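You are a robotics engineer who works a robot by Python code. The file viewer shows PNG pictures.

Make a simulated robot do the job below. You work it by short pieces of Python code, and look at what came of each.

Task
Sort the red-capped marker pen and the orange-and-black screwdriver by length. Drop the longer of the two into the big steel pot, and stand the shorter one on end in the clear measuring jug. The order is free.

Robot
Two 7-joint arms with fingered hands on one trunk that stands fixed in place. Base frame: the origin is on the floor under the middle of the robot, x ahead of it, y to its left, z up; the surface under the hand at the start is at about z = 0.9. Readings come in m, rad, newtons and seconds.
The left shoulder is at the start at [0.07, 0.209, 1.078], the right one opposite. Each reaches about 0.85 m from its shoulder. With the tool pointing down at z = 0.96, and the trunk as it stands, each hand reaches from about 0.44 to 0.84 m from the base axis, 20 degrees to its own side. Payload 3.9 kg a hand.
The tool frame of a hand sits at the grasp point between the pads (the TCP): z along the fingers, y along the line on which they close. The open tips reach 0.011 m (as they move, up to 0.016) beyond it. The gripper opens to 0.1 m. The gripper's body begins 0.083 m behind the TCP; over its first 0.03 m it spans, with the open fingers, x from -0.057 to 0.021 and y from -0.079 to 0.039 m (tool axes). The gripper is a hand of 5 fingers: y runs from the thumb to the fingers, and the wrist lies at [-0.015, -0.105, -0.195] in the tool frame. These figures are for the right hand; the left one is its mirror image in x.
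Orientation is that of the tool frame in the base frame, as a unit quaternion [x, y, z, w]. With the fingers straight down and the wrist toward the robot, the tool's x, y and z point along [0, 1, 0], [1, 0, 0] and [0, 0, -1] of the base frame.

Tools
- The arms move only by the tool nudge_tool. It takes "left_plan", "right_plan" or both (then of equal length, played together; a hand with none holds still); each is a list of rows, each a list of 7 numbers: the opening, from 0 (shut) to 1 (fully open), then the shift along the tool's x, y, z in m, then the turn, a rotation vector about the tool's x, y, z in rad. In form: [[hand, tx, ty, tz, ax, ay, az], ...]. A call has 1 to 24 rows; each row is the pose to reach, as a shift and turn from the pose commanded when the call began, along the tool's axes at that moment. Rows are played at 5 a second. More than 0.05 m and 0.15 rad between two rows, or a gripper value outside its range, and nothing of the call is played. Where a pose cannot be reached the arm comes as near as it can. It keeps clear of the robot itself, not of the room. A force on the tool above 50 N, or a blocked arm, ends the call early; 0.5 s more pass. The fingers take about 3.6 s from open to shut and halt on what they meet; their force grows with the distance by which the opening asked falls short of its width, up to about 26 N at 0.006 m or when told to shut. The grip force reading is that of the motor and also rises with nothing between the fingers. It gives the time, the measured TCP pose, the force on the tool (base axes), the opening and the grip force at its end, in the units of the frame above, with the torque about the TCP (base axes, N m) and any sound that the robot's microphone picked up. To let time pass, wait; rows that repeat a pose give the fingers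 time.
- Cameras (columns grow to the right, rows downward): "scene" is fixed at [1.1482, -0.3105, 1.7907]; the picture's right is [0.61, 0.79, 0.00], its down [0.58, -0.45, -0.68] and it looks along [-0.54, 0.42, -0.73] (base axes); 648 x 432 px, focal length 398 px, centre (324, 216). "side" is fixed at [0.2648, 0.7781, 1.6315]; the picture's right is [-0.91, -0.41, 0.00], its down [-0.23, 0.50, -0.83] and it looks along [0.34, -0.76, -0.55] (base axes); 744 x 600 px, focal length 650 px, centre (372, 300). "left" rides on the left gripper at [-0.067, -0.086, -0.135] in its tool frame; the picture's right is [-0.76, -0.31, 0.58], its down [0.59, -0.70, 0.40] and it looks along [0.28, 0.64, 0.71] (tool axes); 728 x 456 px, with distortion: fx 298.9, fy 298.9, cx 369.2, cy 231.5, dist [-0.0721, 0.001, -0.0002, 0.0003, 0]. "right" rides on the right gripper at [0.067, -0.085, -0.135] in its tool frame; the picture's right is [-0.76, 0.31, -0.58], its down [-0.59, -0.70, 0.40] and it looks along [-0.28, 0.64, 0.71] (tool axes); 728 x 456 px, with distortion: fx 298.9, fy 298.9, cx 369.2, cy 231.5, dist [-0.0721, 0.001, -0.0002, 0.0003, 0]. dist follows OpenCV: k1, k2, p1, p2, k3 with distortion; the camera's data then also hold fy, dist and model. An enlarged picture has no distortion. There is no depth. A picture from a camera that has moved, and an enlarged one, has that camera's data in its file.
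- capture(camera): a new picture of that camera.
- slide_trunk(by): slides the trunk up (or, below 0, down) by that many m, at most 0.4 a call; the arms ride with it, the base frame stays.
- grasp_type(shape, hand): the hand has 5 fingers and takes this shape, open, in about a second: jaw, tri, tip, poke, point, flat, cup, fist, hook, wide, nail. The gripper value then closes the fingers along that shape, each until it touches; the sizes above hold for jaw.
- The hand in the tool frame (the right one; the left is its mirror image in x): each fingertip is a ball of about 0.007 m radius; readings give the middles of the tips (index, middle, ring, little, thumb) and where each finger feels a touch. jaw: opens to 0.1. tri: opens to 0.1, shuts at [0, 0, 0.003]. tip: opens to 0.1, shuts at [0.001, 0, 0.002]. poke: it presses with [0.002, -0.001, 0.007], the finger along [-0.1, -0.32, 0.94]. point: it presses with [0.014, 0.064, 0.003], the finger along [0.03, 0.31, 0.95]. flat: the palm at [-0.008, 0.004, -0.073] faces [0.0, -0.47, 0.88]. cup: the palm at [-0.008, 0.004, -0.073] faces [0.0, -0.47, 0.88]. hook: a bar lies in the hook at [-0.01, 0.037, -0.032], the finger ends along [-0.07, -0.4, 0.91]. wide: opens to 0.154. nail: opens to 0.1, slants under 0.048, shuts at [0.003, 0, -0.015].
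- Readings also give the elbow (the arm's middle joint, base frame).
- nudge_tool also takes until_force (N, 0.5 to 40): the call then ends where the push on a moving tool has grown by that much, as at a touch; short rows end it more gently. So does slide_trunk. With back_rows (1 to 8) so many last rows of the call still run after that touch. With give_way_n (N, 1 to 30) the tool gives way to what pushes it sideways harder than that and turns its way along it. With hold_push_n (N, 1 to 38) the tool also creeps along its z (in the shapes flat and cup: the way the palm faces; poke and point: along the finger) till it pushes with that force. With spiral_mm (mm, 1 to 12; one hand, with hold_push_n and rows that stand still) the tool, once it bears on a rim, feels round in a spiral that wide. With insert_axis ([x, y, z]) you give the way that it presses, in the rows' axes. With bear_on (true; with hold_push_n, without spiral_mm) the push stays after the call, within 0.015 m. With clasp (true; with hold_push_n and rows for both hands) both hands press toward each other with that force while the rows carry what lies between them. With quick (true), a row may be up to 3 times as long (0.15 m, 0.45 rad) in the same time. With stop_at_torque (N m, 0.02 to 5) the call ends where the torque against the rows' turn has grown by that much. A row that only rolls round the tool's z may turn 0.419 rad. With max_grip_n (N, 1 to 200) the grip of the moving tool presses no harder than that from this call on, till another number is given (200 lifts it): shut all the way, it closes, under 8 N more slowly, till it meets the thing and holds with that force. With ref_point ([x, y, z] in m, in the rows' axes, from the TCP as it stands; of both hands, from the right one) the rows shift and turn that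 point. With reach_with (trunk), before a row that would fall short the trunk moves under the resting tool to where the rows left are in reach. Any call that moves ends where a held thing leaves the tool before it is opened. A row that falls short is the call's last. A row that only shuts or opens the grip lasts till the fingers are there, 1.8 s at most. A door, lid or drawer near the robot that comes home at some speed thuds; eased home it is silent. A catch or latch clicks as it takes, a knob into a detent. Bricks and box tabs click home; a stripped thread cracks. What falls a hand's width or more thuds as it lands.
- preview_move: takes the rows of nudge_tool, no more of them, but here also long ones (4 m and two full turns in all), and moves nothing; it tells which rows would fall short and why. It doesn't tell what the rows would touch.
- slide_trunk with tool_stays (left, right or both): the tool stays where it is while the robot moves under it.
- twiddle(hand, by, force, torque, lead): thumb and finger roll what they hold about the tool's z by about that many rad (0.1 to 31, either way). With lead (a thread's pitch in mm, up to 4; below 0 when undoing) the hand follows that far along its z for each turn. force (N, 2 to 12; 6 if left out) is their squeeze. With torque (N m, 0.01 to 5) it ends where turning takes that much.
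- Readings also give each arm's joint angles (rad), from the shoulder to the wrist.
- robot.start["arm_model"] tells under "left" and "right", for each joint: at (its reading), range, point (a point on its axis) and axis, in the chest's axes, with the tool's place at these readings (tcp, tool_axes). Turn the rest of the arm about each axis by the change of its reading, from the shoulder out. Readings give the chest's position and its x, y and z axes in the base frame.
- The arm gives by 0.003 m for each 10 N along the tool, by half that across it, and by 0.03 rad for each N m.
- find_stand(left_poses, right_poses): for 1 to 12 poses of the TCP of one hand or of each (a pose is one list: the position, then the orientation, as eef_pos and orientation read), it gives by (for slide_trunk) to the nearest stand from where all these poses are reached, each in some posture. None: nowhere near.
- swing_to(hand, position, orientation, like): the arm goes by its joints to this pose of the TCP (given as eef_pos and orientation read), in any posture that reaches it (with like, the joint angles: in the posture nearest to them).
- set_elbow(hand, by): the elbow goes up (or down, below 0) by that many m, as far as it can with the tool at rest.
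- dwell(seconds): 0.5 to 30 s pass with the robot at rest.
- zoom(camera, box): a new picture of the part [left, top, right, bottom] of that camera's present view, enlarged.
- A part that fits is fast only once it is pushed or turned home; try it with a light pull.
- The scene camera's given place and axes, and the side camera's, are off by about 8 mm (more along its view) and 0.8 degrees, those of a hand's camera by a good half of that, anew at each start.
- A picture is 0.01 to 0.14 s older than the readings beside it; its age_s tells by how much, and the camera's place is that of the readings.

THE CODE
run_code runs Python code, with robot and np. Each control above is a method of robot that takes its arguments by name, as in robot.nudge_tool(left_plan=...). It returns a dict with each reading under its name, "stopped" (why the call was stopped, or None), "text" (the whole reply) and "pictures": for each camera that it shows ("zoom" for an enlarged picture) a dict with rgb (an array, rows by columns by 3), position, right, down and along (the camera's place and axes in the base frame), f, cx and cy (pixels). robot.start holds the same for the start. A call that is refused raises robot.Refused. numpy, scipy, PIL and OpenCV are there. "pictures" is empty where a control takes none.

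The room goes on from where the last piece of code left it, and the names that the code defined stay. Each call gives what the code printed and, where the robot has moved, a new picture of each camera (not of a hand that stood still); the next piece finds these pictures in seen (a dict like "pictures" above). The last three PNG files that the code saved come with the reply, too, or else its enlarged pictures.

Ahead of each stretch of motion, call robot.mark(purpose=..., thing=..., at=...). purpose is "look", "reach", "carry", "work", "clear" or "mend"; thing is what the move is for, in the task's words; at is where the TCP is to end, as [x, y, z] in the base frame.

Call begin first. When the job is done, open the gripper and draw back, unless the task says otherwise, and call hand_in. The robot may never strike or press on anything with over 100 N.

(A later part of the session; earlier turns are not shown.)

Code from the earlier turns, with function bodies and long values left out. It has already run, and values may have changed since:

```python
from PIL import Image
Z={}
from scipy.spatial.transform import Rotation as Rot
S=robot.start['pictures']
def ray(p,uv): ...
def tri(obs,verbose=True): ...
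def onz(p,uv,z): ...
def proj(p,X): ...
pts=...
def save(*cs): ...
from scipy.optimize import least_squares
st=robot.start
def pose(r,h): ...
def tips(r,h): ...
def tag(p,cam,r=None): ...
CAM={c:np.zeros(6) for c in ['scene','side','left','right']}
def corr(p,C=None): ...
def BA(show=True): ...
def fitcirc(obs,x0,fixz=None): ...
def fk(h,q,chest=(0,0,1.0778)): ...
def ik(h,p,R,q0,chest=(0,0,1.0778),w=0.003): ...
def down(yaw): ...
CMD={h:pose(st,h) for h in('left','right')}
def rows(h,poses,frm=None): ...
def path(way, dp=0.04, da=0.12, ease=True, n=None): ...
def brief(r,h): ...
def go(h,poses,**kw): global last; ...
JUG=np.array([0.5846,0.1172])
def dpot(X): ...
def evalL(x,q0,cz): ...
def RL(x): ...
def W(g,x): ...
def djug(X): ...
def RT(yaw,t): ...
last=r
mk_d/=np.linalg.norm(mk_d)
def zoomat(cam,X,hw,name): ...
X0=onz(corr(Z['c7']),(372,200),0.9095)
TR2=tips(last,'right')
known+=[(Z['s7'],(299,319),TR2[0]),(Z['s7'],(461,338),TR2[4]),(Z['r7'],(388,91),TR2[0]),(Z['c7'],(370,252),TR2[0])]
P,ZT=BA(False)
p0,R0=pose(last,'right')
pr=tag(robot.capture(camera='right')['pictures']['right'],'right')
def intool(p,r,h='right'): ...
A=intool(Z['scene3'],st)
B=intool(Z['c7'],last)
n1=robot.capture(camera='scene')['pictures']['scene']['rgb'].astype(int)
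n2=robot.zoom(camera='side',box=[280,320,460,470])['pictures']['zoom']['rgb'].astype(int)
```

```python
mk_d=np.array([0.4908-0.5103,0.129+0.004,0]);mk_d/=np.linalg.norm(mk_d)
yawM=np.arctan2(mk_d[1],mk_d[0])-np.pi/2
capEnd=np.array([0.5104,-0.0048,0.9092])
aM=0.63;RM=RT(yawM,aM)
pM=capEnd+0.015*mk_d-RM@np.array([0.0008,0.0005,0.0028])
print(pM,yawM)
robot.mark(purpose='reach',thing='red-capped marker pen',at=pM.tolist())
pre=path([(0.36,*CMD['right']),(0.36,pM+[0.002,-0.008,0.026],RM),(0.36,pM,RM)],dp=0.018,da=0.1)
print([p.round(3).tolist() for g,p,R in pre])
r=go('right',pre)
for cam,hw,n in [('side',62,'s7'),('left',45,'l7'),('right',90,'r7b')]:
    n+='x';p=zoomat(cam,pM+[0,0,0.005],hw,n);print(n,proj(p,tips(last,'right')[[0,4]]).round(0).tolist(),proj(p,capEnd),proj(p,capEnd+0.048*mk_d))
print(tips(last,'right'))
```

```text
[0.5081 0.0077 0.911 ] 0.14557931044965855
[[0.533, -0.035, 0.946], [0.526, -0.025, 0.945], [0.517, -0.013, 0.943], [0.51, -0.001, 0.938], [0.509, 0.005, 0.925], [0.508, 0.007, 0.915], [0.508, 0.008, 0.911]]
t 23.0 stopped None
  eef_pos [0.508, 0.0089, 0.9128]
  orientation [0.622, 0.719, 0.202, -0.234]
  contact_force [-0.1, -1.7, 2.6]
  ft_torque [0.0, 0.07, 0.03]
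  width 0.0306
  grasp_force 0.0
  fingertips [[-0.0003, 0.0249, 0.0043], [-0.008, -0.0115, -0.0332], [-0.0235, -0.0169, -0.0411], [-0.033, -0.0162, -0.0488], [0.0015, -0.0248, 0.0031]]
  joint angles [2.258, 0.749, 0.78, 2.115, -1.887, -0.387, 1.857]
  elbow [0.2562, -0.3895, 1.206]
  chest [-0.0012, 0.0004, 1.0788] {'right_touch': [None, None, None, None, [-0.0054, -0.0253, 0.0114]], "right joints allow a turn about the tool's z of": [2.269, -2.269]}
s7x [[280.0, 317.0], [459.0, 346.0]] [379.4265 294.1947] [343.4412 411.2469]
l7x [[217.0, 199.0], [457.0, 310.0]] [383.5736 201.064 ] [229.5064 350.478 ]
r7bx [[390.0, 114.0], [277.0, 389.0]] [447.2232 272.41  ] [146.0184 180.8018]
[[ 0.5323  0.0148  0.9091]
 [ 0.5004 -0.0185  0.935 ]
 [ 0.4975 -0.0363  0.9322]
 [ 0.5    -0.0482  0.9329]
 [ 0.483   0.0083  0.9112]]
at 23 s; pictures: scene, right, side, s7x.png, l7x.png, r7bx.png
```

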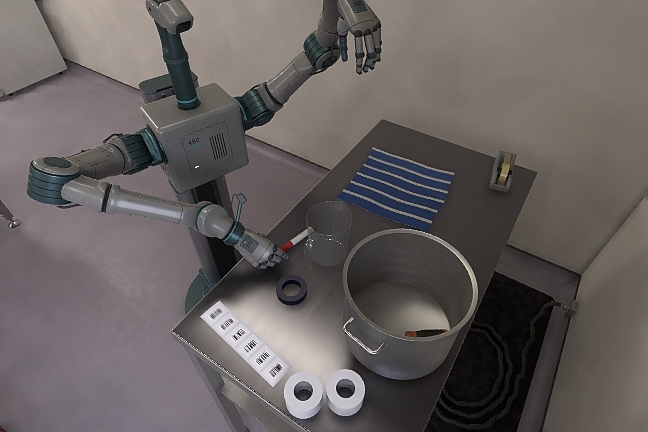

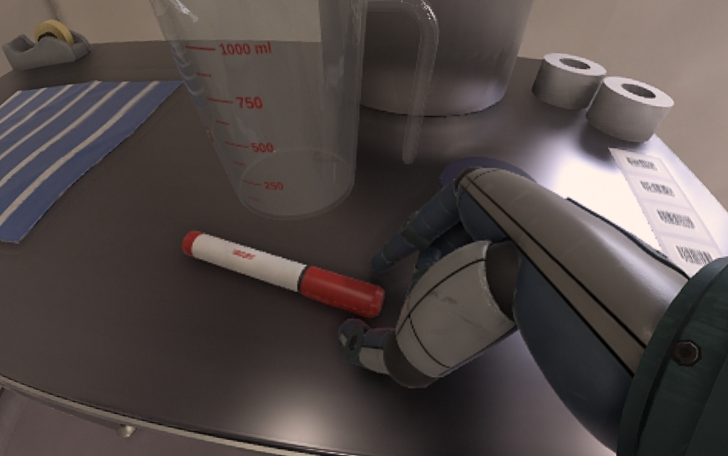

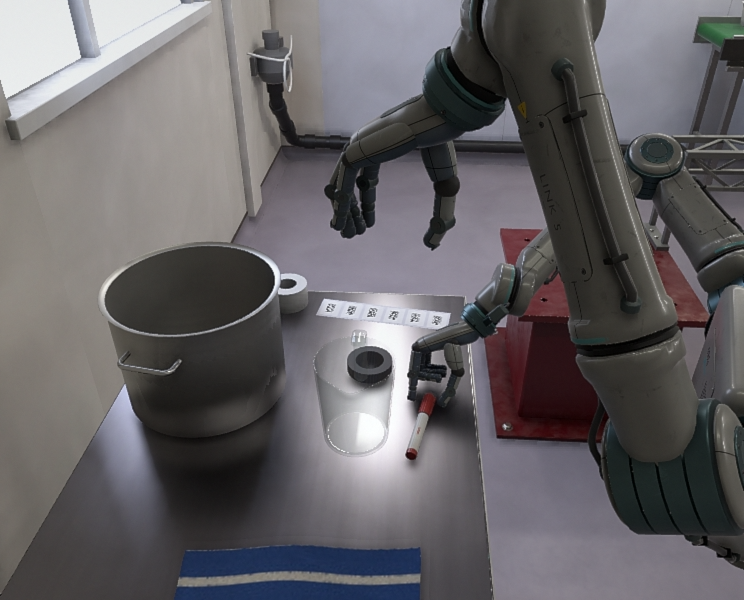

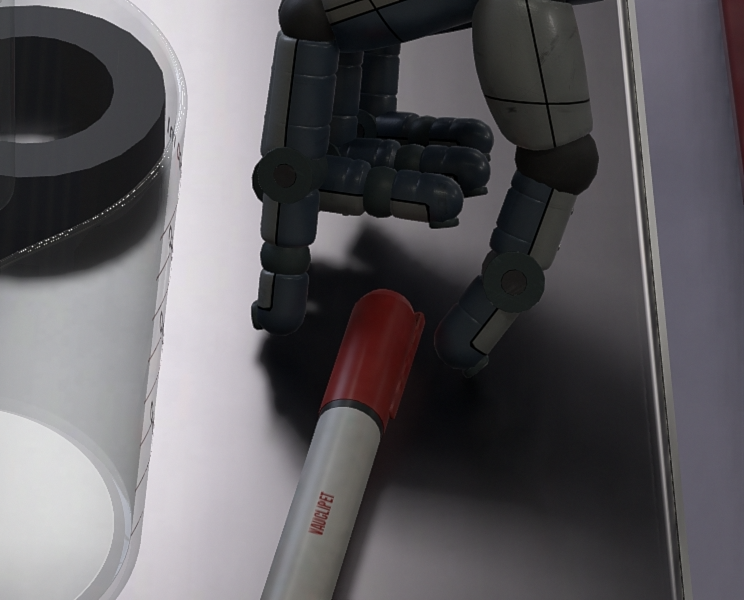

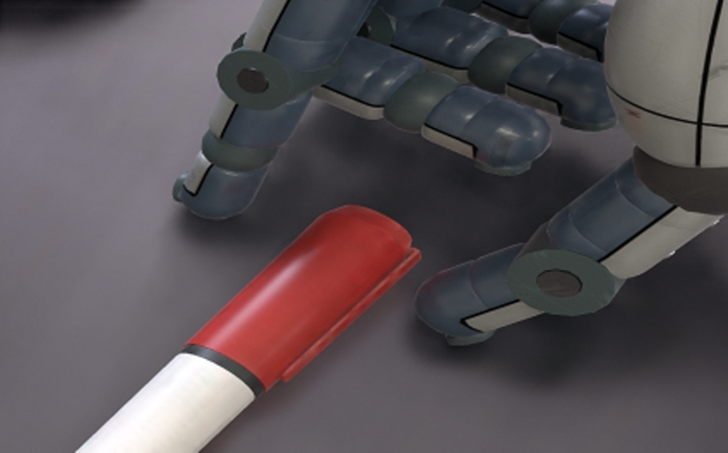

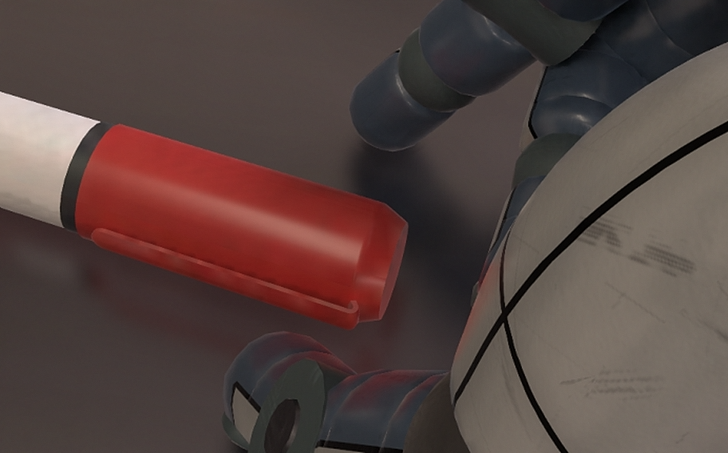

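```python
for k,uvs in [('s7x',[(356,306),(417,314),(321,404),(386,428)]),('l7x',[(322,214),(410,250),(187,345),(266,391)]),('r7bx',[(384,202),(358,322),(117,124),(76,232)])]:
    X=np.array([onz(corr(Z[k]),uv,0.9092) for uv in uvs]);print(k,(X[::2]+X[1::2])/2,np.linalg.norm(X[::2]-X[1::2],axis=1))
print(onz(corr(Z['r7bx']),(396,268),0.9092))
p=zoomat('side',capEnd+0.07*mk_d,62,'s9');print(proj(p,np.array([0.4909,0.1272,0.9085])),proj(p,P['m2_logo']))
p=zoomat('right',capEnd+0.06*mk_d,125,'r9');print(proj(p,P['m2_logo']),proj(p,P['m2_cap']))
```

```text
s7x [[0.5065 0.0005 0.9092]
 [0.5005 0.0433 0.9092]] [0.0168 0.019 ]
l7x [[0.5074 0.0032 0.9092]
 [0.5009 0.0464 0.9092]] [0.0174 0.0178]
r7bx [[0.5072 0.0059 0.9092]
 [0.5007 0.0498 0.9092]] [0.0201 0.0199]
[0.5076 0.0021 0.9092]
[320.7932 482.7275] [366.2473 331.2702]
[249.5296 169.7074] [637.7882 301.8544]
at 23 s; pictures: s9.png, r9.png
```

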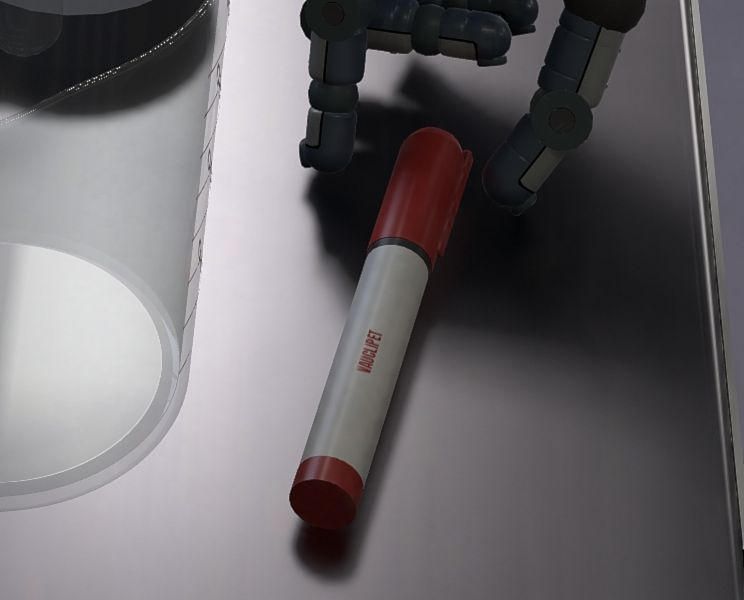

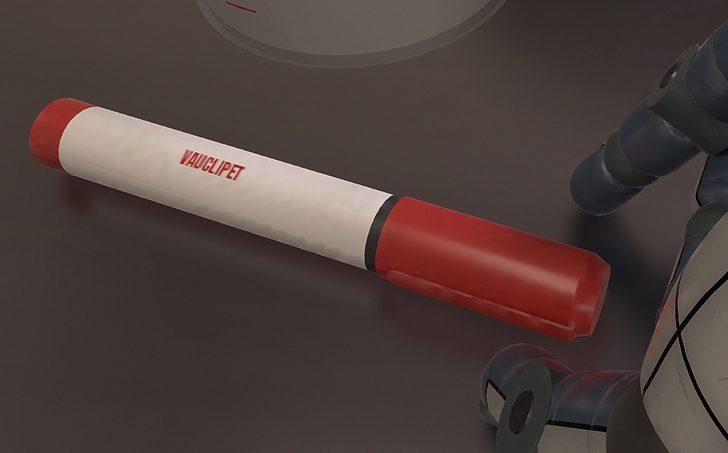

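```python
capEnd=np.array([0.5076,0.0015,0.9092])
pM=pM+[-0.003,0.005,0.0006]
robot.mark(purpose='reach',thing='red-capped marker pen',at=pM.tolist())
r=go('right',[(0.34,pM+[0.001,-0.0015,0.001],RM),(0.32,pM,RM),(0.32,pM,RM),(0.0,pM,RM)],max_grip_n=12)
for cam,hw,n in [('side',62,'s7'),('left',45,'l7'),('right',90,'r7b')]:
    n+='y';p=zoomat(cam,pM+[0,0,0.005]+0.02*mk_d,hw,n);print(n,proj(p,tips(last,'right')[[0,4]]).round(0).tolist(),proj(p,capEnd),proj(p,capEnd+0.048*mk_d))
print(tips(last,'right'))
```

```text
t 25.3 stopped None
  eef_pos [0.5039, 0.0124, 0.9131]
  orientation [0.623, 0.719, 0.202, -0.233]
  contact_force [0.0, 0.3, 0.1]
  ft_torque [0.03, 0.02, -0.03]
  width 0.0215
  grasp_force 5.0
  fingertips [[0.0006, 0.0135, 0.0034], [-0.0082, -0.0155, -0.0393], [-0.023, -0.0178, -0.0474], [-0.0321, -0.0178, -0.0558], [0.0008, -0.0161, 0.0026]]
  joint angles [2.248, 0.747, 0.796, 2.124, -1.906, -0.405, 1.888]
  elbow [0.2586, -0.3895, 1.2026]
  chest [-0.001, 0.0004, 1.0787] {'left_mean force': [-0.25, 0.08, 0.03], 'right_mean force': [-0.49, -0.05, 1.64], 'right_touch': [[0.0009, 0.0102, 0.0031], None, None, None, [0.0001, -0.0106, 0.0039]], "right joints allow a turn about the tool's z of": [2.269, -2.443]}
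s7y [[342.0, 266.0], [450.0, 284.0]] [393.2536 245.1026] [357.1359 363.439 ]
l7y [[344.0, 152.0], [493.0, 219.0]] [444.1155 136.5277] [287.3684 288.3195]
r7by [[507.0, 214.0], [443.0, 385.0]] [573.4649 308.7524] [272.1283 216.791 ]
[[ 0.5169  0.0168  0.9107]
 [ 0.4928 -0.0192  0.9401]
 [ 0.4929 -0.0361  0.938 ]
 [ 0.4946 -0.0483  0.9395]
 [ 0.4877  0.0123  0.9115]]
at 25 s; pictures: scene, right, side, s7y.png, l7y.png, r7by.png
```

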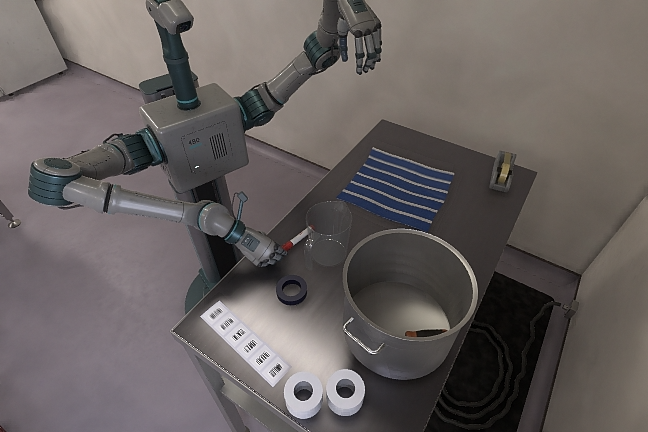

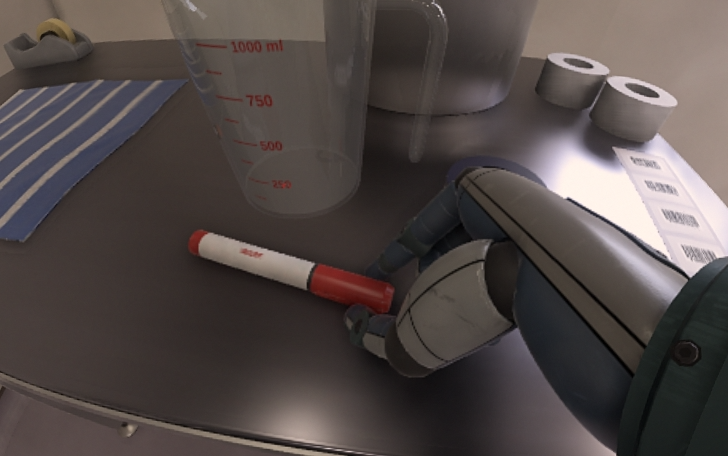

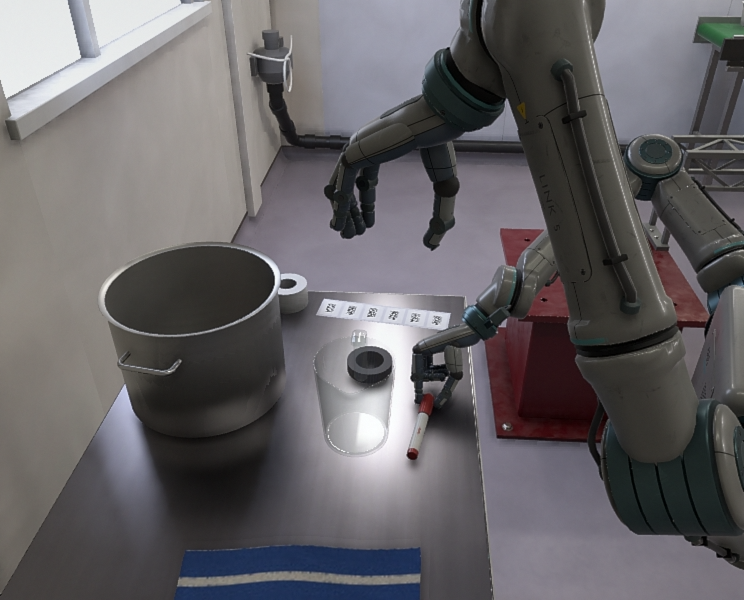

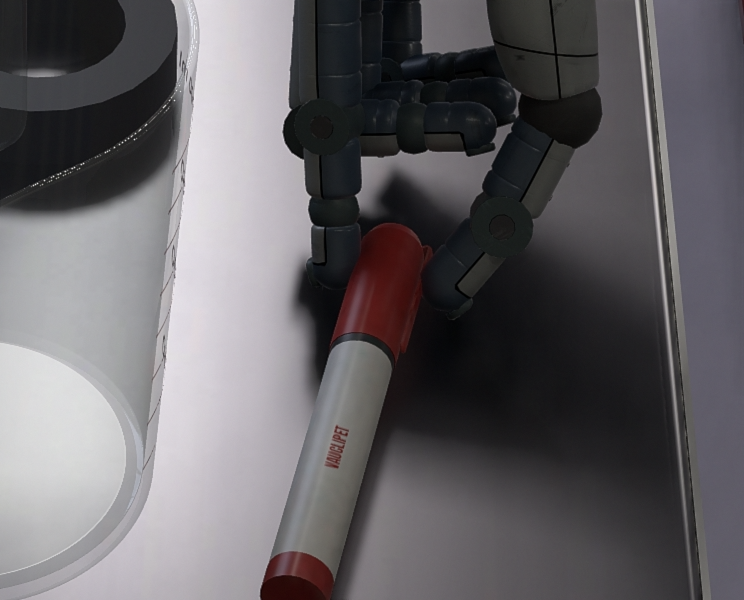

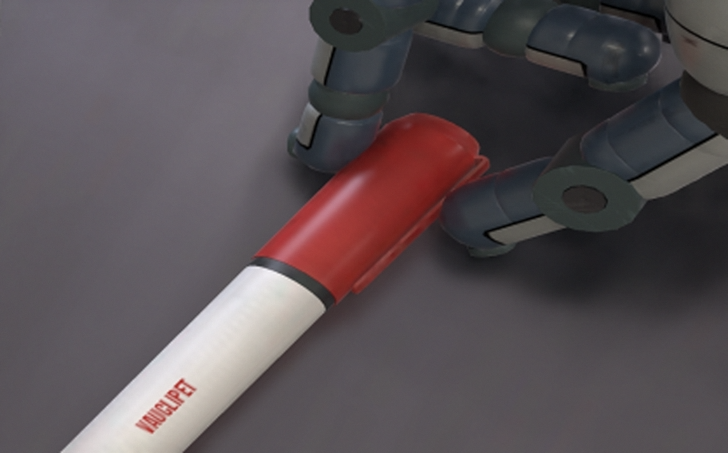

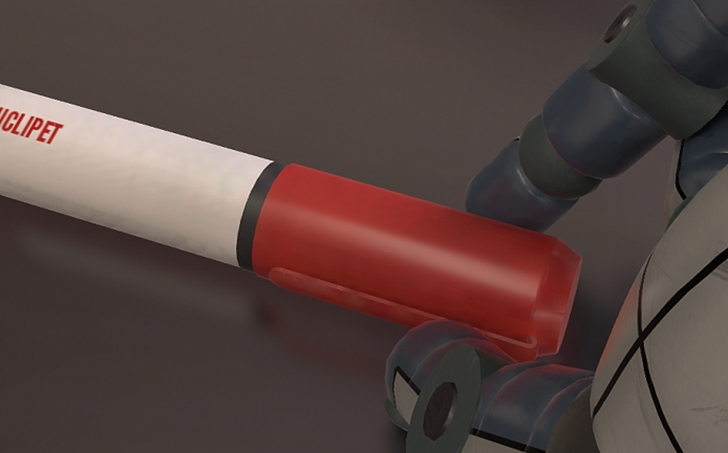

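```python
robot.mark(purpose='carry',thing='red-capped marker pen',at=[0.595,0.12,1.03])
r=go('right',[(0.0,pM+[0,0,z],RM) for z in (0.002,0.007,0.015,0.026,0.04,0.055,0.065)])
for cam,hw,n in [('side',70,'s7'),('scene',60,'c7'),('right',150,'r7b')]:
    n+='z';p=zoomat(cam,CMD['right'][0]+0.04*mk_d+[0,0,-0.01],hw,n)
```

```text
t 27.2 stopped None
  eef_pos [0.5055, 0.0124, 0.9782]
  orientation [0.623, 0.719, 0.202, -0.232]
  contact_force [-0.2, 0.4, -0.2]
  ft_torque [-0.02, 0.02, -0.02]
  width 0.0155
  grasp_force 5.1
  fingertips [[0.0006, 0.0135, 0.0034], [-0.0086, -0.0158, -0.0464], [-0.0229, -0.02, -0.0521], [-0.0325, -0.0179, -0.0617], [0.001, -0.0168, 0.0031]]
  joint angles [2.45, 0.731, 0.777, 2.114, -1.445, -0.424, 1.58]
  elbow [0.23, -0.3877, 1.2406]
  chest [-0.001, 0.0004, 1.0787] {'right_touch': [[0.0012, 0.009, 0.0029], None, None, None, [0.0002, -0.0122, 0.003]], "right joints allow a turn about the tool's z of": [2.269, -0.175]}
at 27 s; pictures: scene, right, side, s7z.png, c7z.png, r7bz.png
```

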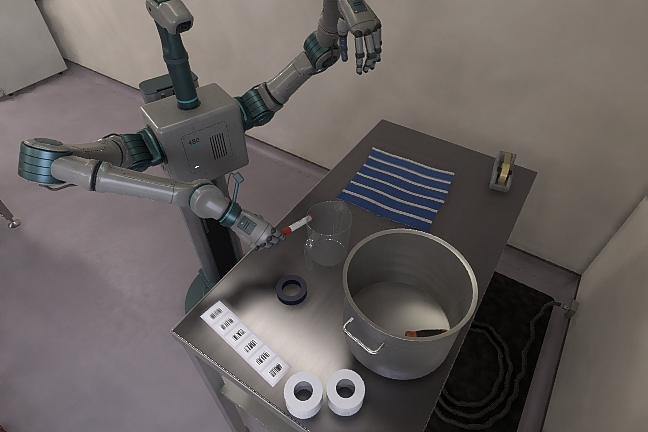

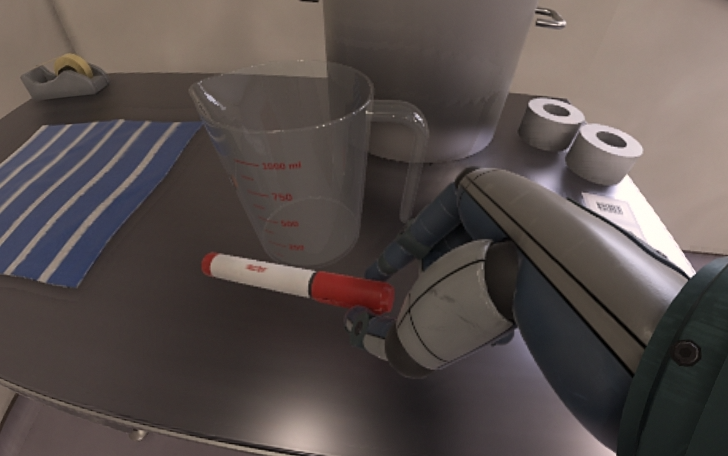

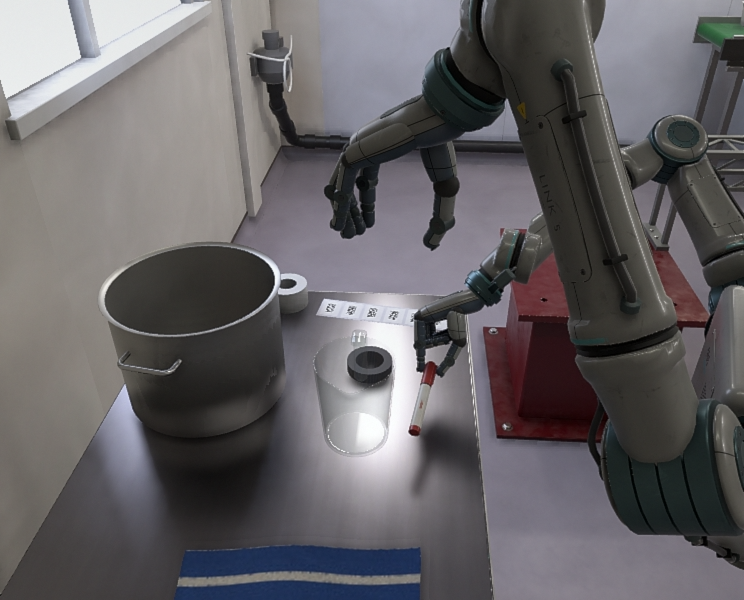

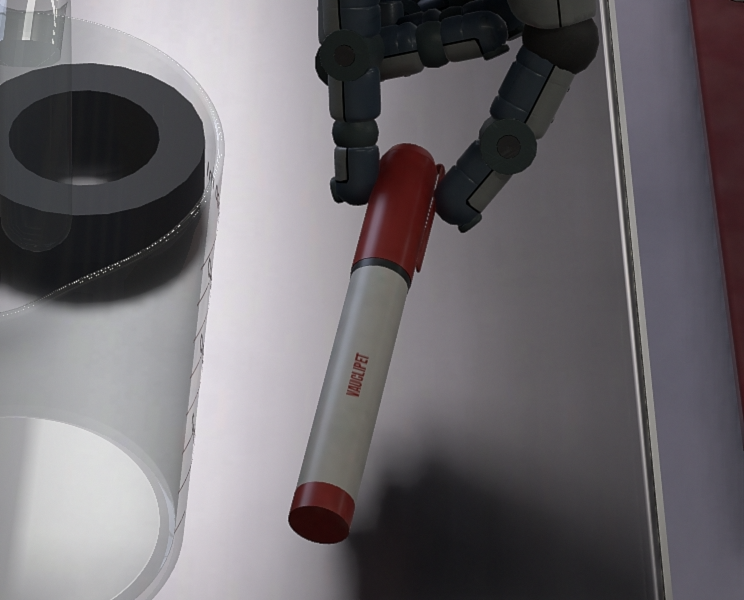

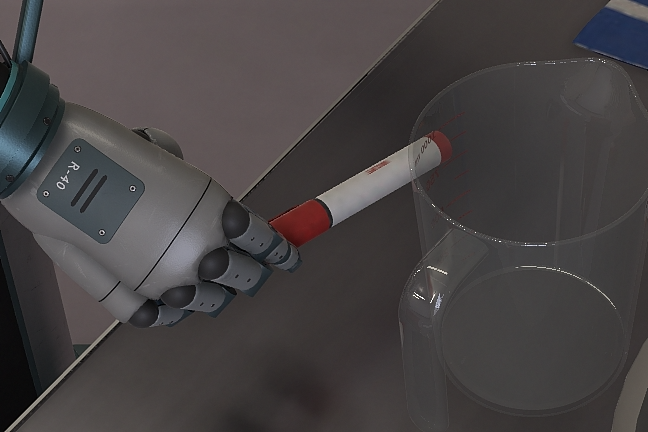

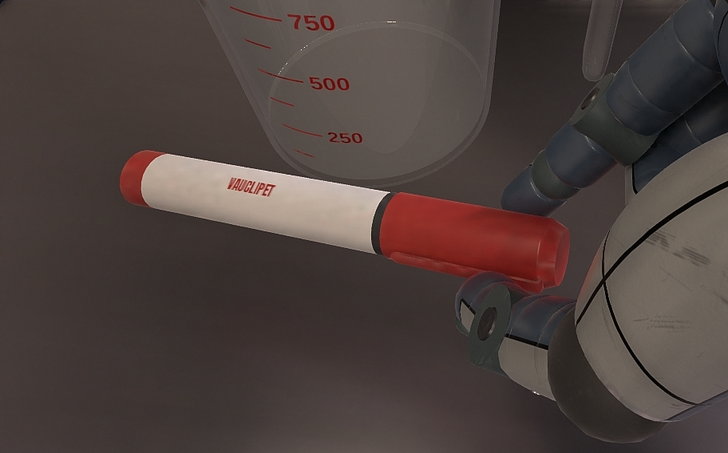

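```python
def fitaxis(obs,r,d0,endobs=None):
    def ax(x):
        d=np.array([np.cos(x[0])*np.cos(x[1]),np.sin(x[1]),np.sin(x[0])*np.cos(x[1])]);n=np.array([-np.sin(x[0]),0,np.cos(x[0])])
        return x[2]*n+[0,x[3],0],d
    def res(x):
        c,d=ax(x);out=[]
        for k,L,Rr in obs:
            p=intool(Z[k],r)
            for sg,uvs in((1,L),(-1,Rr)):
                for uv in uvs:
                    o,v=ray(p,uv);m=np.cross(v,d);m/=np.linalg.norm(m);out.append(abs((o-c)@m)-0.0087)
        return np.array(out)*1000
    s=least_squares(res,[d0,0,0.002,0]);c,d=ax(s.x);print('fit',np.degrees(s.x[:2]),s.x[2:],s.fun.round(1))
    for k,uv in endobs or []:
        o,v=ray(intool(Z[k],r),uv);t=np.linalg.lstsq(np.stack([d,-v],1),o-c,rcond=None)[0];print(k,uv,'s=',t[0])
    return c,d
cM,dM=fitaxis([('s7z',[(351,272),(298,486)],[(409,288),(353,500)]),('c7z',[(318,195),(405,147)],[(334,225),(410,183)]),('r7bz',[(165,154),(385,191)],[(152,208),(372,252)])],last,0.85,[('s7z',(319,526)),('r7bz',(562,256))])
p0,R0=pose(last,'right');print(R0@dM)
X,e=tri([(corr(Z['s7z']),(357,374)),(corr(Z['c7z']),(377,167)),(corr(Z['r7bz']),(251,187))]);print(R0.T@(X-p0),e)
```

```text
fit [46.6958 -1.0562] [ 0.0006 -0.0012] [ 0.4 -0.1 -0.5 -1.8  0.   0.6 -0.3 -0.2 -0.9 -0.8  0.3 -0. ]
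s7z (319, 526) s= 0.12277494947291663
r7bz (562, 256) s= -0.012611479227463852
[-0.1573  0.9694 -0.1884]
[ 0.0585 -0.0041  0.0505] [np.float64(0.6), np.float64(0.7), np.float64(0.9)]
at 27 s; pictures: none, as the robot has not moved
```

```python
def Rplace(yaw,d):
    y=np.array([0,1.,0]);y=y-d*(d@y);y/=np.linalg.norm(y)
    A=np.stack([d,y,np.cross(d,y)],1);D=np.array([0,0,-1.]);Y=np.array([np.cos(yaw),np.sin(yaw),0])
    return np.stack([D,Y,np.cross(D,Y)],1)@A.T
yP=1.15;RP=Rplace(yP,dM)
th=RP@np.array([0,-0.042,-0.049]);print('thumb knuckle',th)
SPOT=JUG-0.012*th[:2]/np.linalg.norm(th[:2]);print(SPOT)
def tcp_for(zb,R): return np.r_[SPOT,zb]-R@(cM+0.123*dM)
def mixR(A,B,t): return A@Rot.from_rotvec(t*Rot.from_matrix(A.T@B).as_rotvec()).as_matrix()
wayM=[(0,*CMD['right']),(0,np.array([0.508,0.02,1.10]),mixR(RM,RP,0.10)),(0,np.array([0.545,0.07,1.195]),mixR(RM,RP,0.55)),(0,tcp_for(1.075,RP),RP)]
cm=path(wayM,dp=0.035,da=0.105);print(len(cm))
HR=np.array([[0.001,0.02,0.003,.009],[0.001,-0.024,0.003,.01],[0.004,0.028,-0.035,.011],[0.012,0.029,-0.077,.011],[0.002,-0.036,-0.016,.011],[0,-0.044,-0.049,.013],[0.004,-0.043,-0.065,.017],[0.006,-0.04,-0.09,.019],[-0.015,-0.04,-0.125,.04],[-0.015,-0.08,-0.16,.045],[0.067,-0.085,-0.135,.025]])
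q=np.array(last['right_joint angles'])
for g,p,R in cm+[(0,tcp_for(z,RP),RP) for z in (1.0,0.95,0.92,0.905)]:
    q,e=ik('right',p,R,q);mk=p+(cM+np.linspace(0,0.123,6)[:,None]*dM)@R.T;hh=p+HR[:,:3]@R.T
    print(p,q.round(2),'e%.4f mk %.3f hand %.3f'%(e,djug(mk).min()-.009,(djug(hh)-HR[:,3]).min()),mk[-1],fk('right',q)[2][5])
print(robot.preview_move(right_plan=rows('right',cm+[(0,tcp_for(0.905,RP),RP)]))['text'])
```

```text
thumb knuckle [-0.0481 -0.0252  0.0349]
[0.5952 0.1228]
20
[0.5051 0.0129 0.9918] [ 2.46  0.74  0.81  2.1  -1.36 -0.47  1.52] e0.0000 mk 0.034 hand 0.051 [0.4837 0.1316 0.9676] [ 0.4194 -0.1273  1.141 ]
[0.5054 0.0138 1.0206] [ 2.48  0.76  0.87  2.07 -1.22 -0.56  1.43] e0.0000 mk 0.033 hand 0.048 [0.4828 0.1318 0.994 ] [ 0.4194 -0.1249  1.171 ]
[0.5061 0.0156 1.0544] [ 2.5   0.76  0.94  2.03 -1.09 -0.66  1.36] e0.0000 mk 0.031 hand 0.045 [0.4818 0.1324 1.0241] [ 0.4197 -0.1207  1.2068]
[0.5073 0.0185 1.0881] [ 2.52  0.74  1.01  1.96 -0.98 -0.76  1.29] e0.0000 mk 0.033 hand 0.055 [0.4807 0.1332 1.0524] [ 0.42   -0.1142  1.2432]
[0.51   0.0236 1.1183] [ 2.53  0.7   1.07  1.88 -0.9  -0.86  1.21] e0.0000 mk 0.045 hand 0.074 [0.48   0.1342 1.0736] [ 0.4208 -0.1029  1.2774]
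[0.5142 0.0299 1.1394] [ 2.53  0.64  1.12  1.81 -0.86 -0.93  1.13] e0.0000 mk 0.051 hand 0.090 [0.4814 0.1356 1.0855] [ 0.4225 -0.0899  1.3022]
[0.519  0.0367 1.1559] [ 2.53  0.59  1.15  1.74 -0.83 -0.99  1.06] e0.0000 mk 0.054 hand 0.103 [0.4842 0.1366 1.093 ] [ 0.4244 -0.0763  1.3218]
[0.5243 0.0437 1.1693] [ 2.52  0.54  1.18  1.67 -0.82 -1.04  0.99] e0.0000 mk 0.056 hand 0.115 [0.4882 0.1371 1.0978] [ 0.4261 -0.0625  1.3377]
[0.5297 0.0508 1.1801] [ 2.52  0.49  1.21  1.61 -0.82 -1.08  0.91] e0.0000 mk 0.055 hand 0.125 [0.4932 0.1371 1.1003] [ 0.4276 -0.0486  1.3502]
[0.5353 0.058  1.1882] [ 2.51  0.44  1.23  1.56 -0.82 -1.11  0.84] e0.0000 mk 0.052 hand 0.130 [0.4992 0.1366 1.1007] [ 0.4288 -0.0348  1.3594]
[0.5411 0.0652 1.1935] [ 2.5   0.4   1.24  1.51 -0.84 -1.14  0.77] e0.0000 mk 0.047 hand 0.132 [0.5061 0.1356 1.0989] [ 0.4298 -0.0212  1.365 ]
[0.5469 0.0723 1.1953] [ 2.49  0.36  1.26  1.47 -0.86 -1.15  0.7 ] e0.0000 mk 0.040 hand 0.132 [0.5139 0.1342 1.0942] [ 0.4306 -0.0078  1.3665]
[0.553  0.0795 1.196 ] [ 2.48  0.32  1.27  1.44 -0.89 -1.15  0.63] e0.0000 mk 0.033 hand 0.132 [0.5227 0.1325 1.0892] [0.4313 0.0052 1.3661]
[0.5593 0.0867 1.1966] [ 2.47  0.28  1.27  1.41 -0.93 -1.16  0.56] e0.0000 mk 0.029 hand 0.132 [0.5325 0.1307 1.0849] [0.4322 0.018  1.365 ]
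[0.566  0.094  1.1971] [ 2.46  0.24  1.28  1.38 -0.96 -1.16  0.49] e0.0000 mk 0.028 hand 0.133 [0.5433 0.1288 1.0813] [0.4331 0.0305 1.3631]
[0.5729 0.1014 1.1975] [ 2.45  0.21  1.29  1.36 -0.99 -1.16  0.41] e0.0000 mk 0.031 hand 0.135 [0.5551 0.127  1.0785] [0.4342 0.0425 1.3604]
[0.5801 0.1089 1.1978] [ 2.43  0.17  1.29  1.33 -1.03 -1.15  0.34] e0.0000 mk 0.039 hand 0.137 [0.5677 0.1253 1.0765] [0.4356 0.0541 1.357 ]
[0.5875 0.1165 1.198 ] [ 2.42  0.14  1.3   1.3  -1.07 -1.14  0.26] e0.0000 mk 0.047 hand 0.140 [0.5811 0.1239 1.0753] [0.4372 0.0652 1.353 ]
[0.5929 0.1218 1.198 ] [ 2.41  0.12  1.3   1.28 -1.1  -1.14  0.2 ] e0.0000 mk 0.046 hand 0.142 [0.5909 0.1231 1.075 ] [0.4385 0.0726 1.3497]
[0.5952 0.1241 1.198 ] [ 2.41  0.11  1.3   1.27 -1.11 -1.13  0.18] e0.0000 mk 0.043 hand 0.141 [0.5952 0.1228 1.075 ] [0.4391 0.0757 1.3482]
[0.5952 0.1241 1.123 ] [ 2.37  0.14  1.21  1.47 -1.3  -0.99  0.34] e0.0000 mk 0.032 hand 0.068 [0.5952 0.1228 1.    ] [0.4391 0.0757 1.2733]
[0.5952 0.1241 1.073 ] [ 2.34  0.14  1.14  1.56 -1.45 -0.92  0.46] e0.0000 mk 0.029 hand 0.025 [0.5952 0.1228 0.95  ] [0.4391 0.0757 1.2232]
[0.5952 0.1241 1.043 ] [ 2.31  0.13  1.11  1.6  -1.55 -0.88  0.55] e0.0000 mk 0.027 hand 0.012 [0.5952 0.1228 0.92  ] [0.4391 0.0757 1.1932]
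[0.5952 0.1241 1.028 ] [ 2.3   0.13  1.09  1.61 -1.6  -0.87  0.59] e0.0000 mk 0.026 hand 0.003 [0.5952 0.1228 0.905 ] [0.4391 0.0757 1.1782]
every row is in reach
right fingertips at the last pose, as now bent (base frame): [[0.602, 0.137, 1.027], [0.564, 0.12, 1.069], [0.569, 0.113, 1.083], [0.57, 0.115, 1.096], [0.59, 0.108, 1.026]]
at 27 s; pictures: scene, side
```

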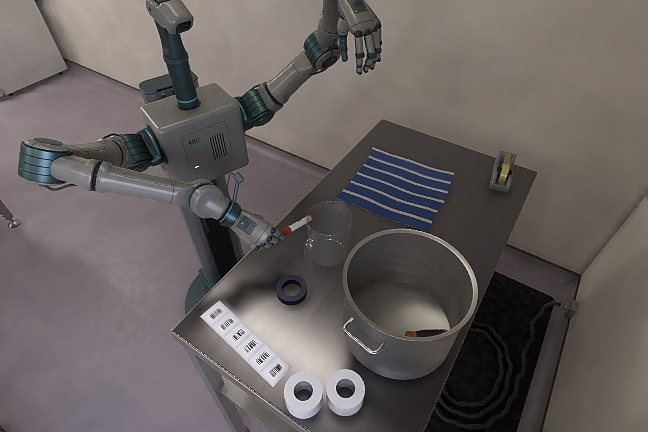

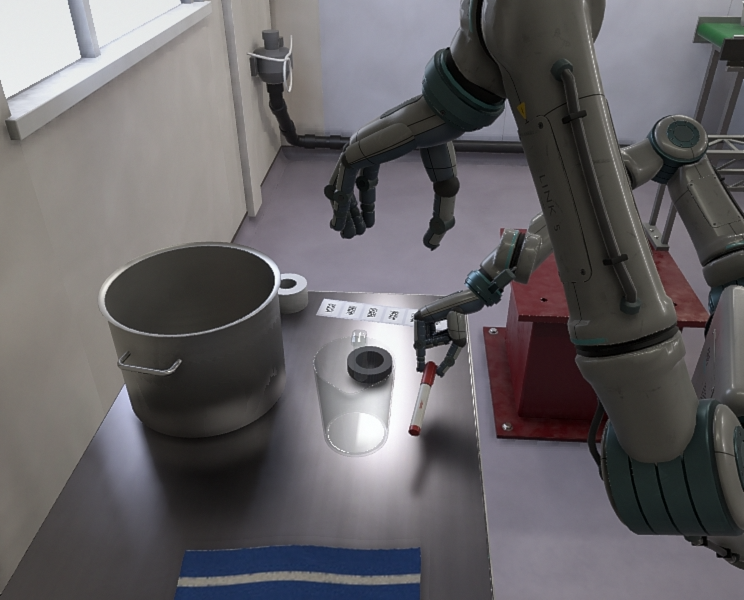

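```python
SPOT=JUG-0.017*th[:2]/np.linalg.norm(th[:2])
wayM=[(0,*CMD['right']),(0,np.array([0.507,0.02,1.11]),mixR(RM,RP,0.10)),(0,np.array([0.545,0.07,1.20]),mixR(RM,RP,0.55)),(0,tcp_for(1.075,RP),RP)]
r=go('right',path(wayM,dp=0.035,da=0.105))
def look3(tagn,s=0.055):
    p0,R0=pose(last,'right')
    for cam,hw,n in [('side',85,'s'),('scene',62,'c'),('right',150,'r')]:
        zoomat(cam,p0+R0@(dM*s),hw,n+tagn)
look3('A')
```

```text
t 31.7 stopped None
  eef_pos [0.6, 0.1269, 1.1999]
  orientation [0.199, 0.907, -0.069, 0.364]
  contact_force [-0.2, 0.2, -0.6]
  ft_torque [-0.07, 0.01, -0.01]
  width 0.0145
  grasp_force 5.6
  fingertips [[0.0005, 0.0127, 0.0028], [-0.008, -0.0154, -0.0477], [-0.023, -0.0189, -0.0553], [-0.0322, -0.0177, -0.0624], [0.0014, -0.0182, 0.0029]]
  joint angles [2.417, 0.086, 1.278, 1.243, -1.084, -1.119, 0.162]
  elbow [0.2674, -0.2063, 1.2897]
  chest [0.001, 0.0, 1.078] {'right_touch': [[0.0012, 0.0081, 0.0028], None, None, None, [0.0013, -0.0117, 0.0025]], "right joints allow a turn about the tool's z of": [1.222, -0.698]}
at 32 s; pictures: scene, right, side, sA.png, cA.png, rA.png
```

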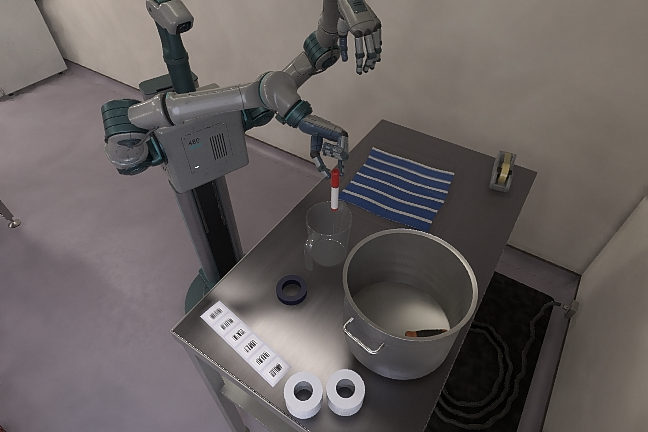

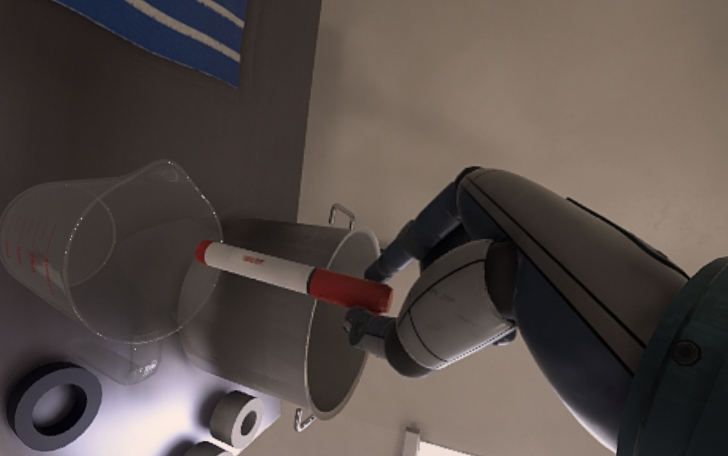

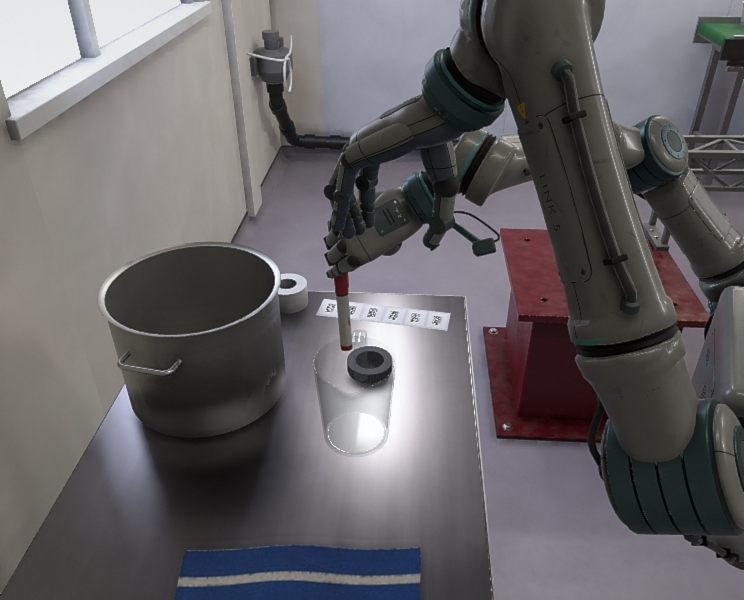

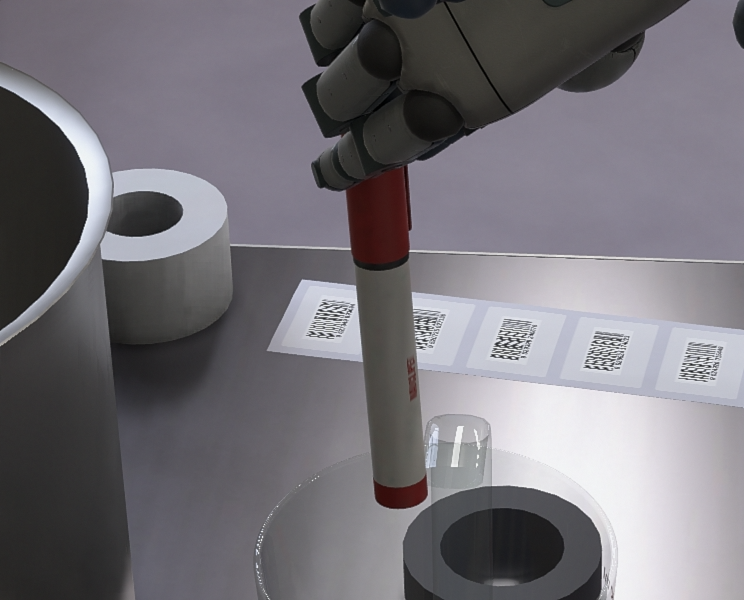

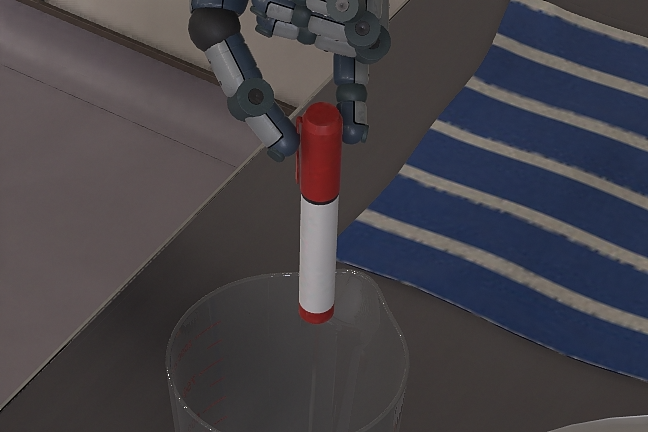

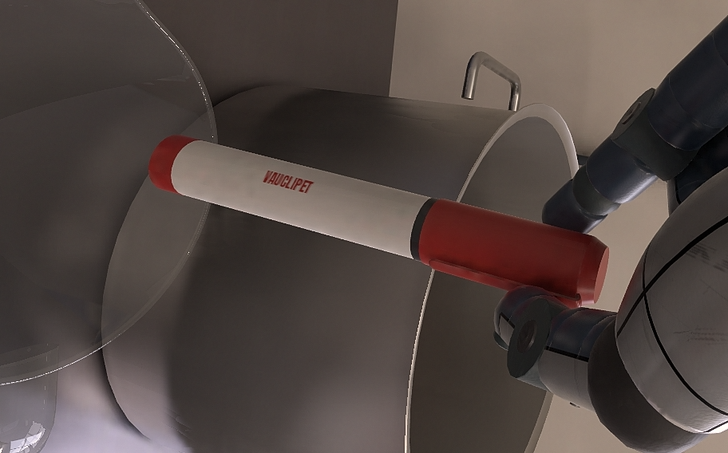

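```python
from scipy.ndimage import map_coordinates, gaussian_filter
def edge(k,a,b,n=25,w=5):
    im=gaussian_filter(Z[k]['rgb'].astype(float),(0.8,0.8,0));a=np.array(a,float);b=np.array(b,float);t=(b-a)/np.linalg.norm(b-a);nn=np.array([-t[1],t[0]]);ss=np.arange(-w,w+.01,.25);off=[];fs=np.linspace(0,1,n)
    for f in fs:
        q=a+(b-a)*f+ss[:,None]*nn
        v=np.stack([map_coordinates(im[...,c],[q[:,1],q[:,0]],order=3) for c in range(3)],1)
        g=np.linalg.norm(np.gradient(v,axis=0),axis=1);off.append(ss[g.argmax()])
    s=least_squares(lambda x:x[0]+x[1]*fs-off,[0,0],loss='cauchy',f_scale=0.4)
    return [a+nn*s.x[0],b+nn*(s.x[0]+s.x[1])]
def lean(obs):
    N=[];O=[]
    for k,L,Rr in obs:
        p=corr(Z[k]);ns=[]
        for e in(L,Rr):
            m=np.cross(ray(p,e[0])[1],ray(p,e[1])[1]);ns.append(m/np.linalg.norm(m))
        m=ns[0]+ns[1];m/=np.linalg.norm(m);N.append(m);O.append(m@p['position'])
    N=np.array(N);d=np.linalg.svd(N)[2][-1];d*=-np.sign(d[2]);print('dir',d,'res deg',np.degrees(N@d));return d,N,np.array(O)
obs=[('sA',edge('sA',(356,272),(373,476)),edge('sA',(410,270),(426,474))),('cA',edge('cA',(301,205),(299,303)),edge('cA',(338,205),(335,303))),('rA',edge('rA',(200,141),(424,197)),edge('rA',(182,194),(408,256)))]
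print(obs)
d,N,O=lean(obs);print(np.linalg.lstsq(N[:,:2],O-N[:,2]*1.12,rcond=None)[0])
c2,d2=fitaxis(obs,last,0.82,[('rA',(601,272)),('sA',(401,496)),('cA',(317,311)),('cA',(322,113))])
p0,R0=pose(last,'right');print(R0@d2,R0.T@d, p0+R0@(c2+0.123*d2), Rot.from_matrix(R0@RP.T).as_rotvec())
```

```text
[('sA', [array([354.5868, 272.1178]), array([372.8676, 476.011 ])], [array([409.1807, 270.0643]), array([425.9476, 474.0041])]), ('cA', [array([300.2232, 204.9841]), array([298.2438, 302.9846])], [array([337.8673, 204.9959]), array([333.5038, 302.9542])]), ('rA', [array([200.3483, 139.6067]), array([424.4074, 195.3704])], [array([181.889 , 194.4046]), array([407.6928, 257.1198])])]
dir [-0.0846  0.0625 -0.9945] res deg [ 0.005   0.0066 -0.0028]
[0.5933 0.1286]
fit [40.5905  0.1028] [ 0.0014 -0.0029] [-0.   0.1 -0.8 -0.7  0.3  0.2 -0.8 -0.8 -0.  -0.1 -0.5 -0.5]
rA (601, 272) s= -0.00988749590028413
sA (401, 496) s= 0.12385679458195058
cA (317, 311) s= 0.12572889409195878
cA (322, 113) s= -0.009951235758693664
[-0.0852  0.0619 -0.9944] [0.7592 0.0026 0.6509] [0.5896 0.1313 1.0774] [-0.0002 -0.0035 -0.0034]
at 32 s; pictures: none, as the robot has not moved
```

```python
dM=R0.T@d;cM=c2;LM=0.1245
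def tcp_for(zb,R): return np.r_[SPOT,zb]-R@(cM+LM*dM)
RP=Rplace(yP,dM)
for n,o in {'tIP':[('cA',(254,97)),('rA',(528,337))],'tMCP':[('cA',(215,28)),('rA',(655,385))]}.items():
    X,e=tri([(corr(Z[k]),uv) for k,uv in o]);print(n,R0.T@(X-p0),e)
th=RP@np.array([0.002,-0.042,-0.055])
for off in (0.017,0.021,0.025,0.028):
    SPOT=JUG-off*th[:2]/np.linalg.norm(th[:2]);p=tcp_for(0.904,RP);hh=p+HR[:,:3]@RP.T
    print(off,p,(djug(hh)-HR[:,3]).round(3))
zoomat('left',p0+[-0.02,0,0.0],110,'lA');
```

```text
tIP [ 0.0095 -0.0303 -0.0169] [np.float64(1.7), np.float64(1.7)]
tMCP [ 0.0017 -0.0418 -0.0489] [np.float64(0.0), np.float64(0.0)]
0.017 [0.6005 0.1263 1.0285] [ 0.009  0.029 -0.001  0.014  0.023  0.009  0.005  0.017  0.037  0.07
  0.07 ]
0.021 [0.6042 0.1277 1.0285] [ 0.005  0.028 -0.003  0.014  0.026  0.012  0.006  0.016  0.036  0.068
  0.067]
0.025 [0.608  0.129  1.0285] [ 0.002  0.026 -0.005  0.014  0.029  0.015  0.008  0.016  0.035  0.066
  0.063]
0.028 [0.6108 0.1301 1.0285] [-0.001  0.024 -0.006  0.014  0.03   0.018  0.01   0.016  0.035  0.065
  0.06 ]
at 32 s; pictures: lA.png
```

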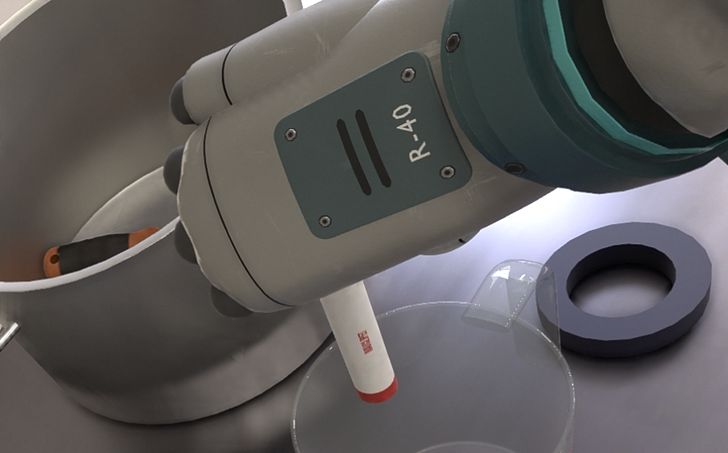

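```python
def seg(a,b,n=6): return np.linspace(HR[a],HR[b],n)
HD=np.vstack([seg(0,2),seg(2,3),seg(1,4),seg(4,5),seg(5,6),seg(6,7)])
best=[]
for dx in np.arange(-0.01,0.031,0.002):
    for dy in np.arange(-0.02,0.021,0.002):
        if np.hypot(dx,dy)>0.024: continue
        SPOT=JUG+[dx,dy];p=tcp_for(0.904,RP);best.append(((djug(p+HD[:,:3]@RP.T)-HD[:,3]).min(),dx,dy))
best.sort(reverse=True);print(np.array(best[:8]))
SPOT=JUG+best[0][1:];p=tcp_for(0.904,RP);print(p,(djug(p+HD[:,:3]@RP.T)-HD[:,3]).round(3))
```

```text
[[ 0.0054  0.022  -0.006 ]
 [ 0.0051  0.022  -0.008 ]
 [ 0.0049  0.022  -0.004 ]
 [ 0.0048  0.02   -0.006 ]
 [ 0.0047  0.02   -0.004 ]
 [ 0.0045  0.02   -0.008 ]
 [ 0.0043  0.018  -0.004 ]
 [ 0.0042  0.018  -0.006 ]]
[0.6065 0.1144 1.0285] [0.011 0.013 0.014 0.014 0.012 0.01  0.01  0.008 0.007 0.006 0.008 0.011
 0.016 0.017 0.017 0.016 0.015 0.014 0.014 0.013 0.011 0.009 0.008 0.008
 0.008 0.007 0.007 0.006 0.006 0.005 0.005 0.007 0.009 0.011 0.014 0.016]
at 32 s; pictures: none, as the robot has not moved
```

```python
SPOT=JUG+[0.018,-0.005]
robot.mark(purpose='carry',thing='red-capped marker pen',at=tcp_for(0.904,RP).tolist())
r=go('right',path([(0,*CMD['right']),(0,tcp_for(0.99,RP),RP),(0,tcp_for(0.914,RP),RP)],dp=0.022,da=0.05))
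zoomat('side',np.r_[JUG,0.99],100,'sB');zoomat('scene',np.r_[JUG,0.99],66,'cB');zoomat('right',np.r_[SPOT,0.98],190,'rB');
```

```text
t 34.0 stopped None
  eef_pos [0.6028, 0.1155, 1.0393]
  orientation [0.188, 0.89, -0.087, 0.407]
  contact_force [0.9, -0.5, 0.6]
  ft_torque [-0.01, 0.01, -0.01]
  width 0.0145
  grasp_force 4.8
  fingertips [[0.0005, 0.0127, 0.0028], [-0.008, -0.0154, -0.0477], [-0.023, -0.0189, -0.0553], [-0.0322, -0.0177, -0.0624], [0.0014, -0.0182, 0.0029]]
  joint angles [2.354, 0.103, 1.038, 1.632, -1.658, -0.859, 0.62]
  elbow [0.2836, -0.2136, 1.2697]
  chest [-0.0007, 0.0015, 1.0791] {'right_touch': [[0.0011, 0.0081, 0.0034], None, None, None, [0.0012, -0.0126, 0.0032]], "right joints allow a turn about the tool's z of": [1.222, -1.396]}
at 34 s; pictures: scene, right, side, sB.png, cB.png, rB.png
```

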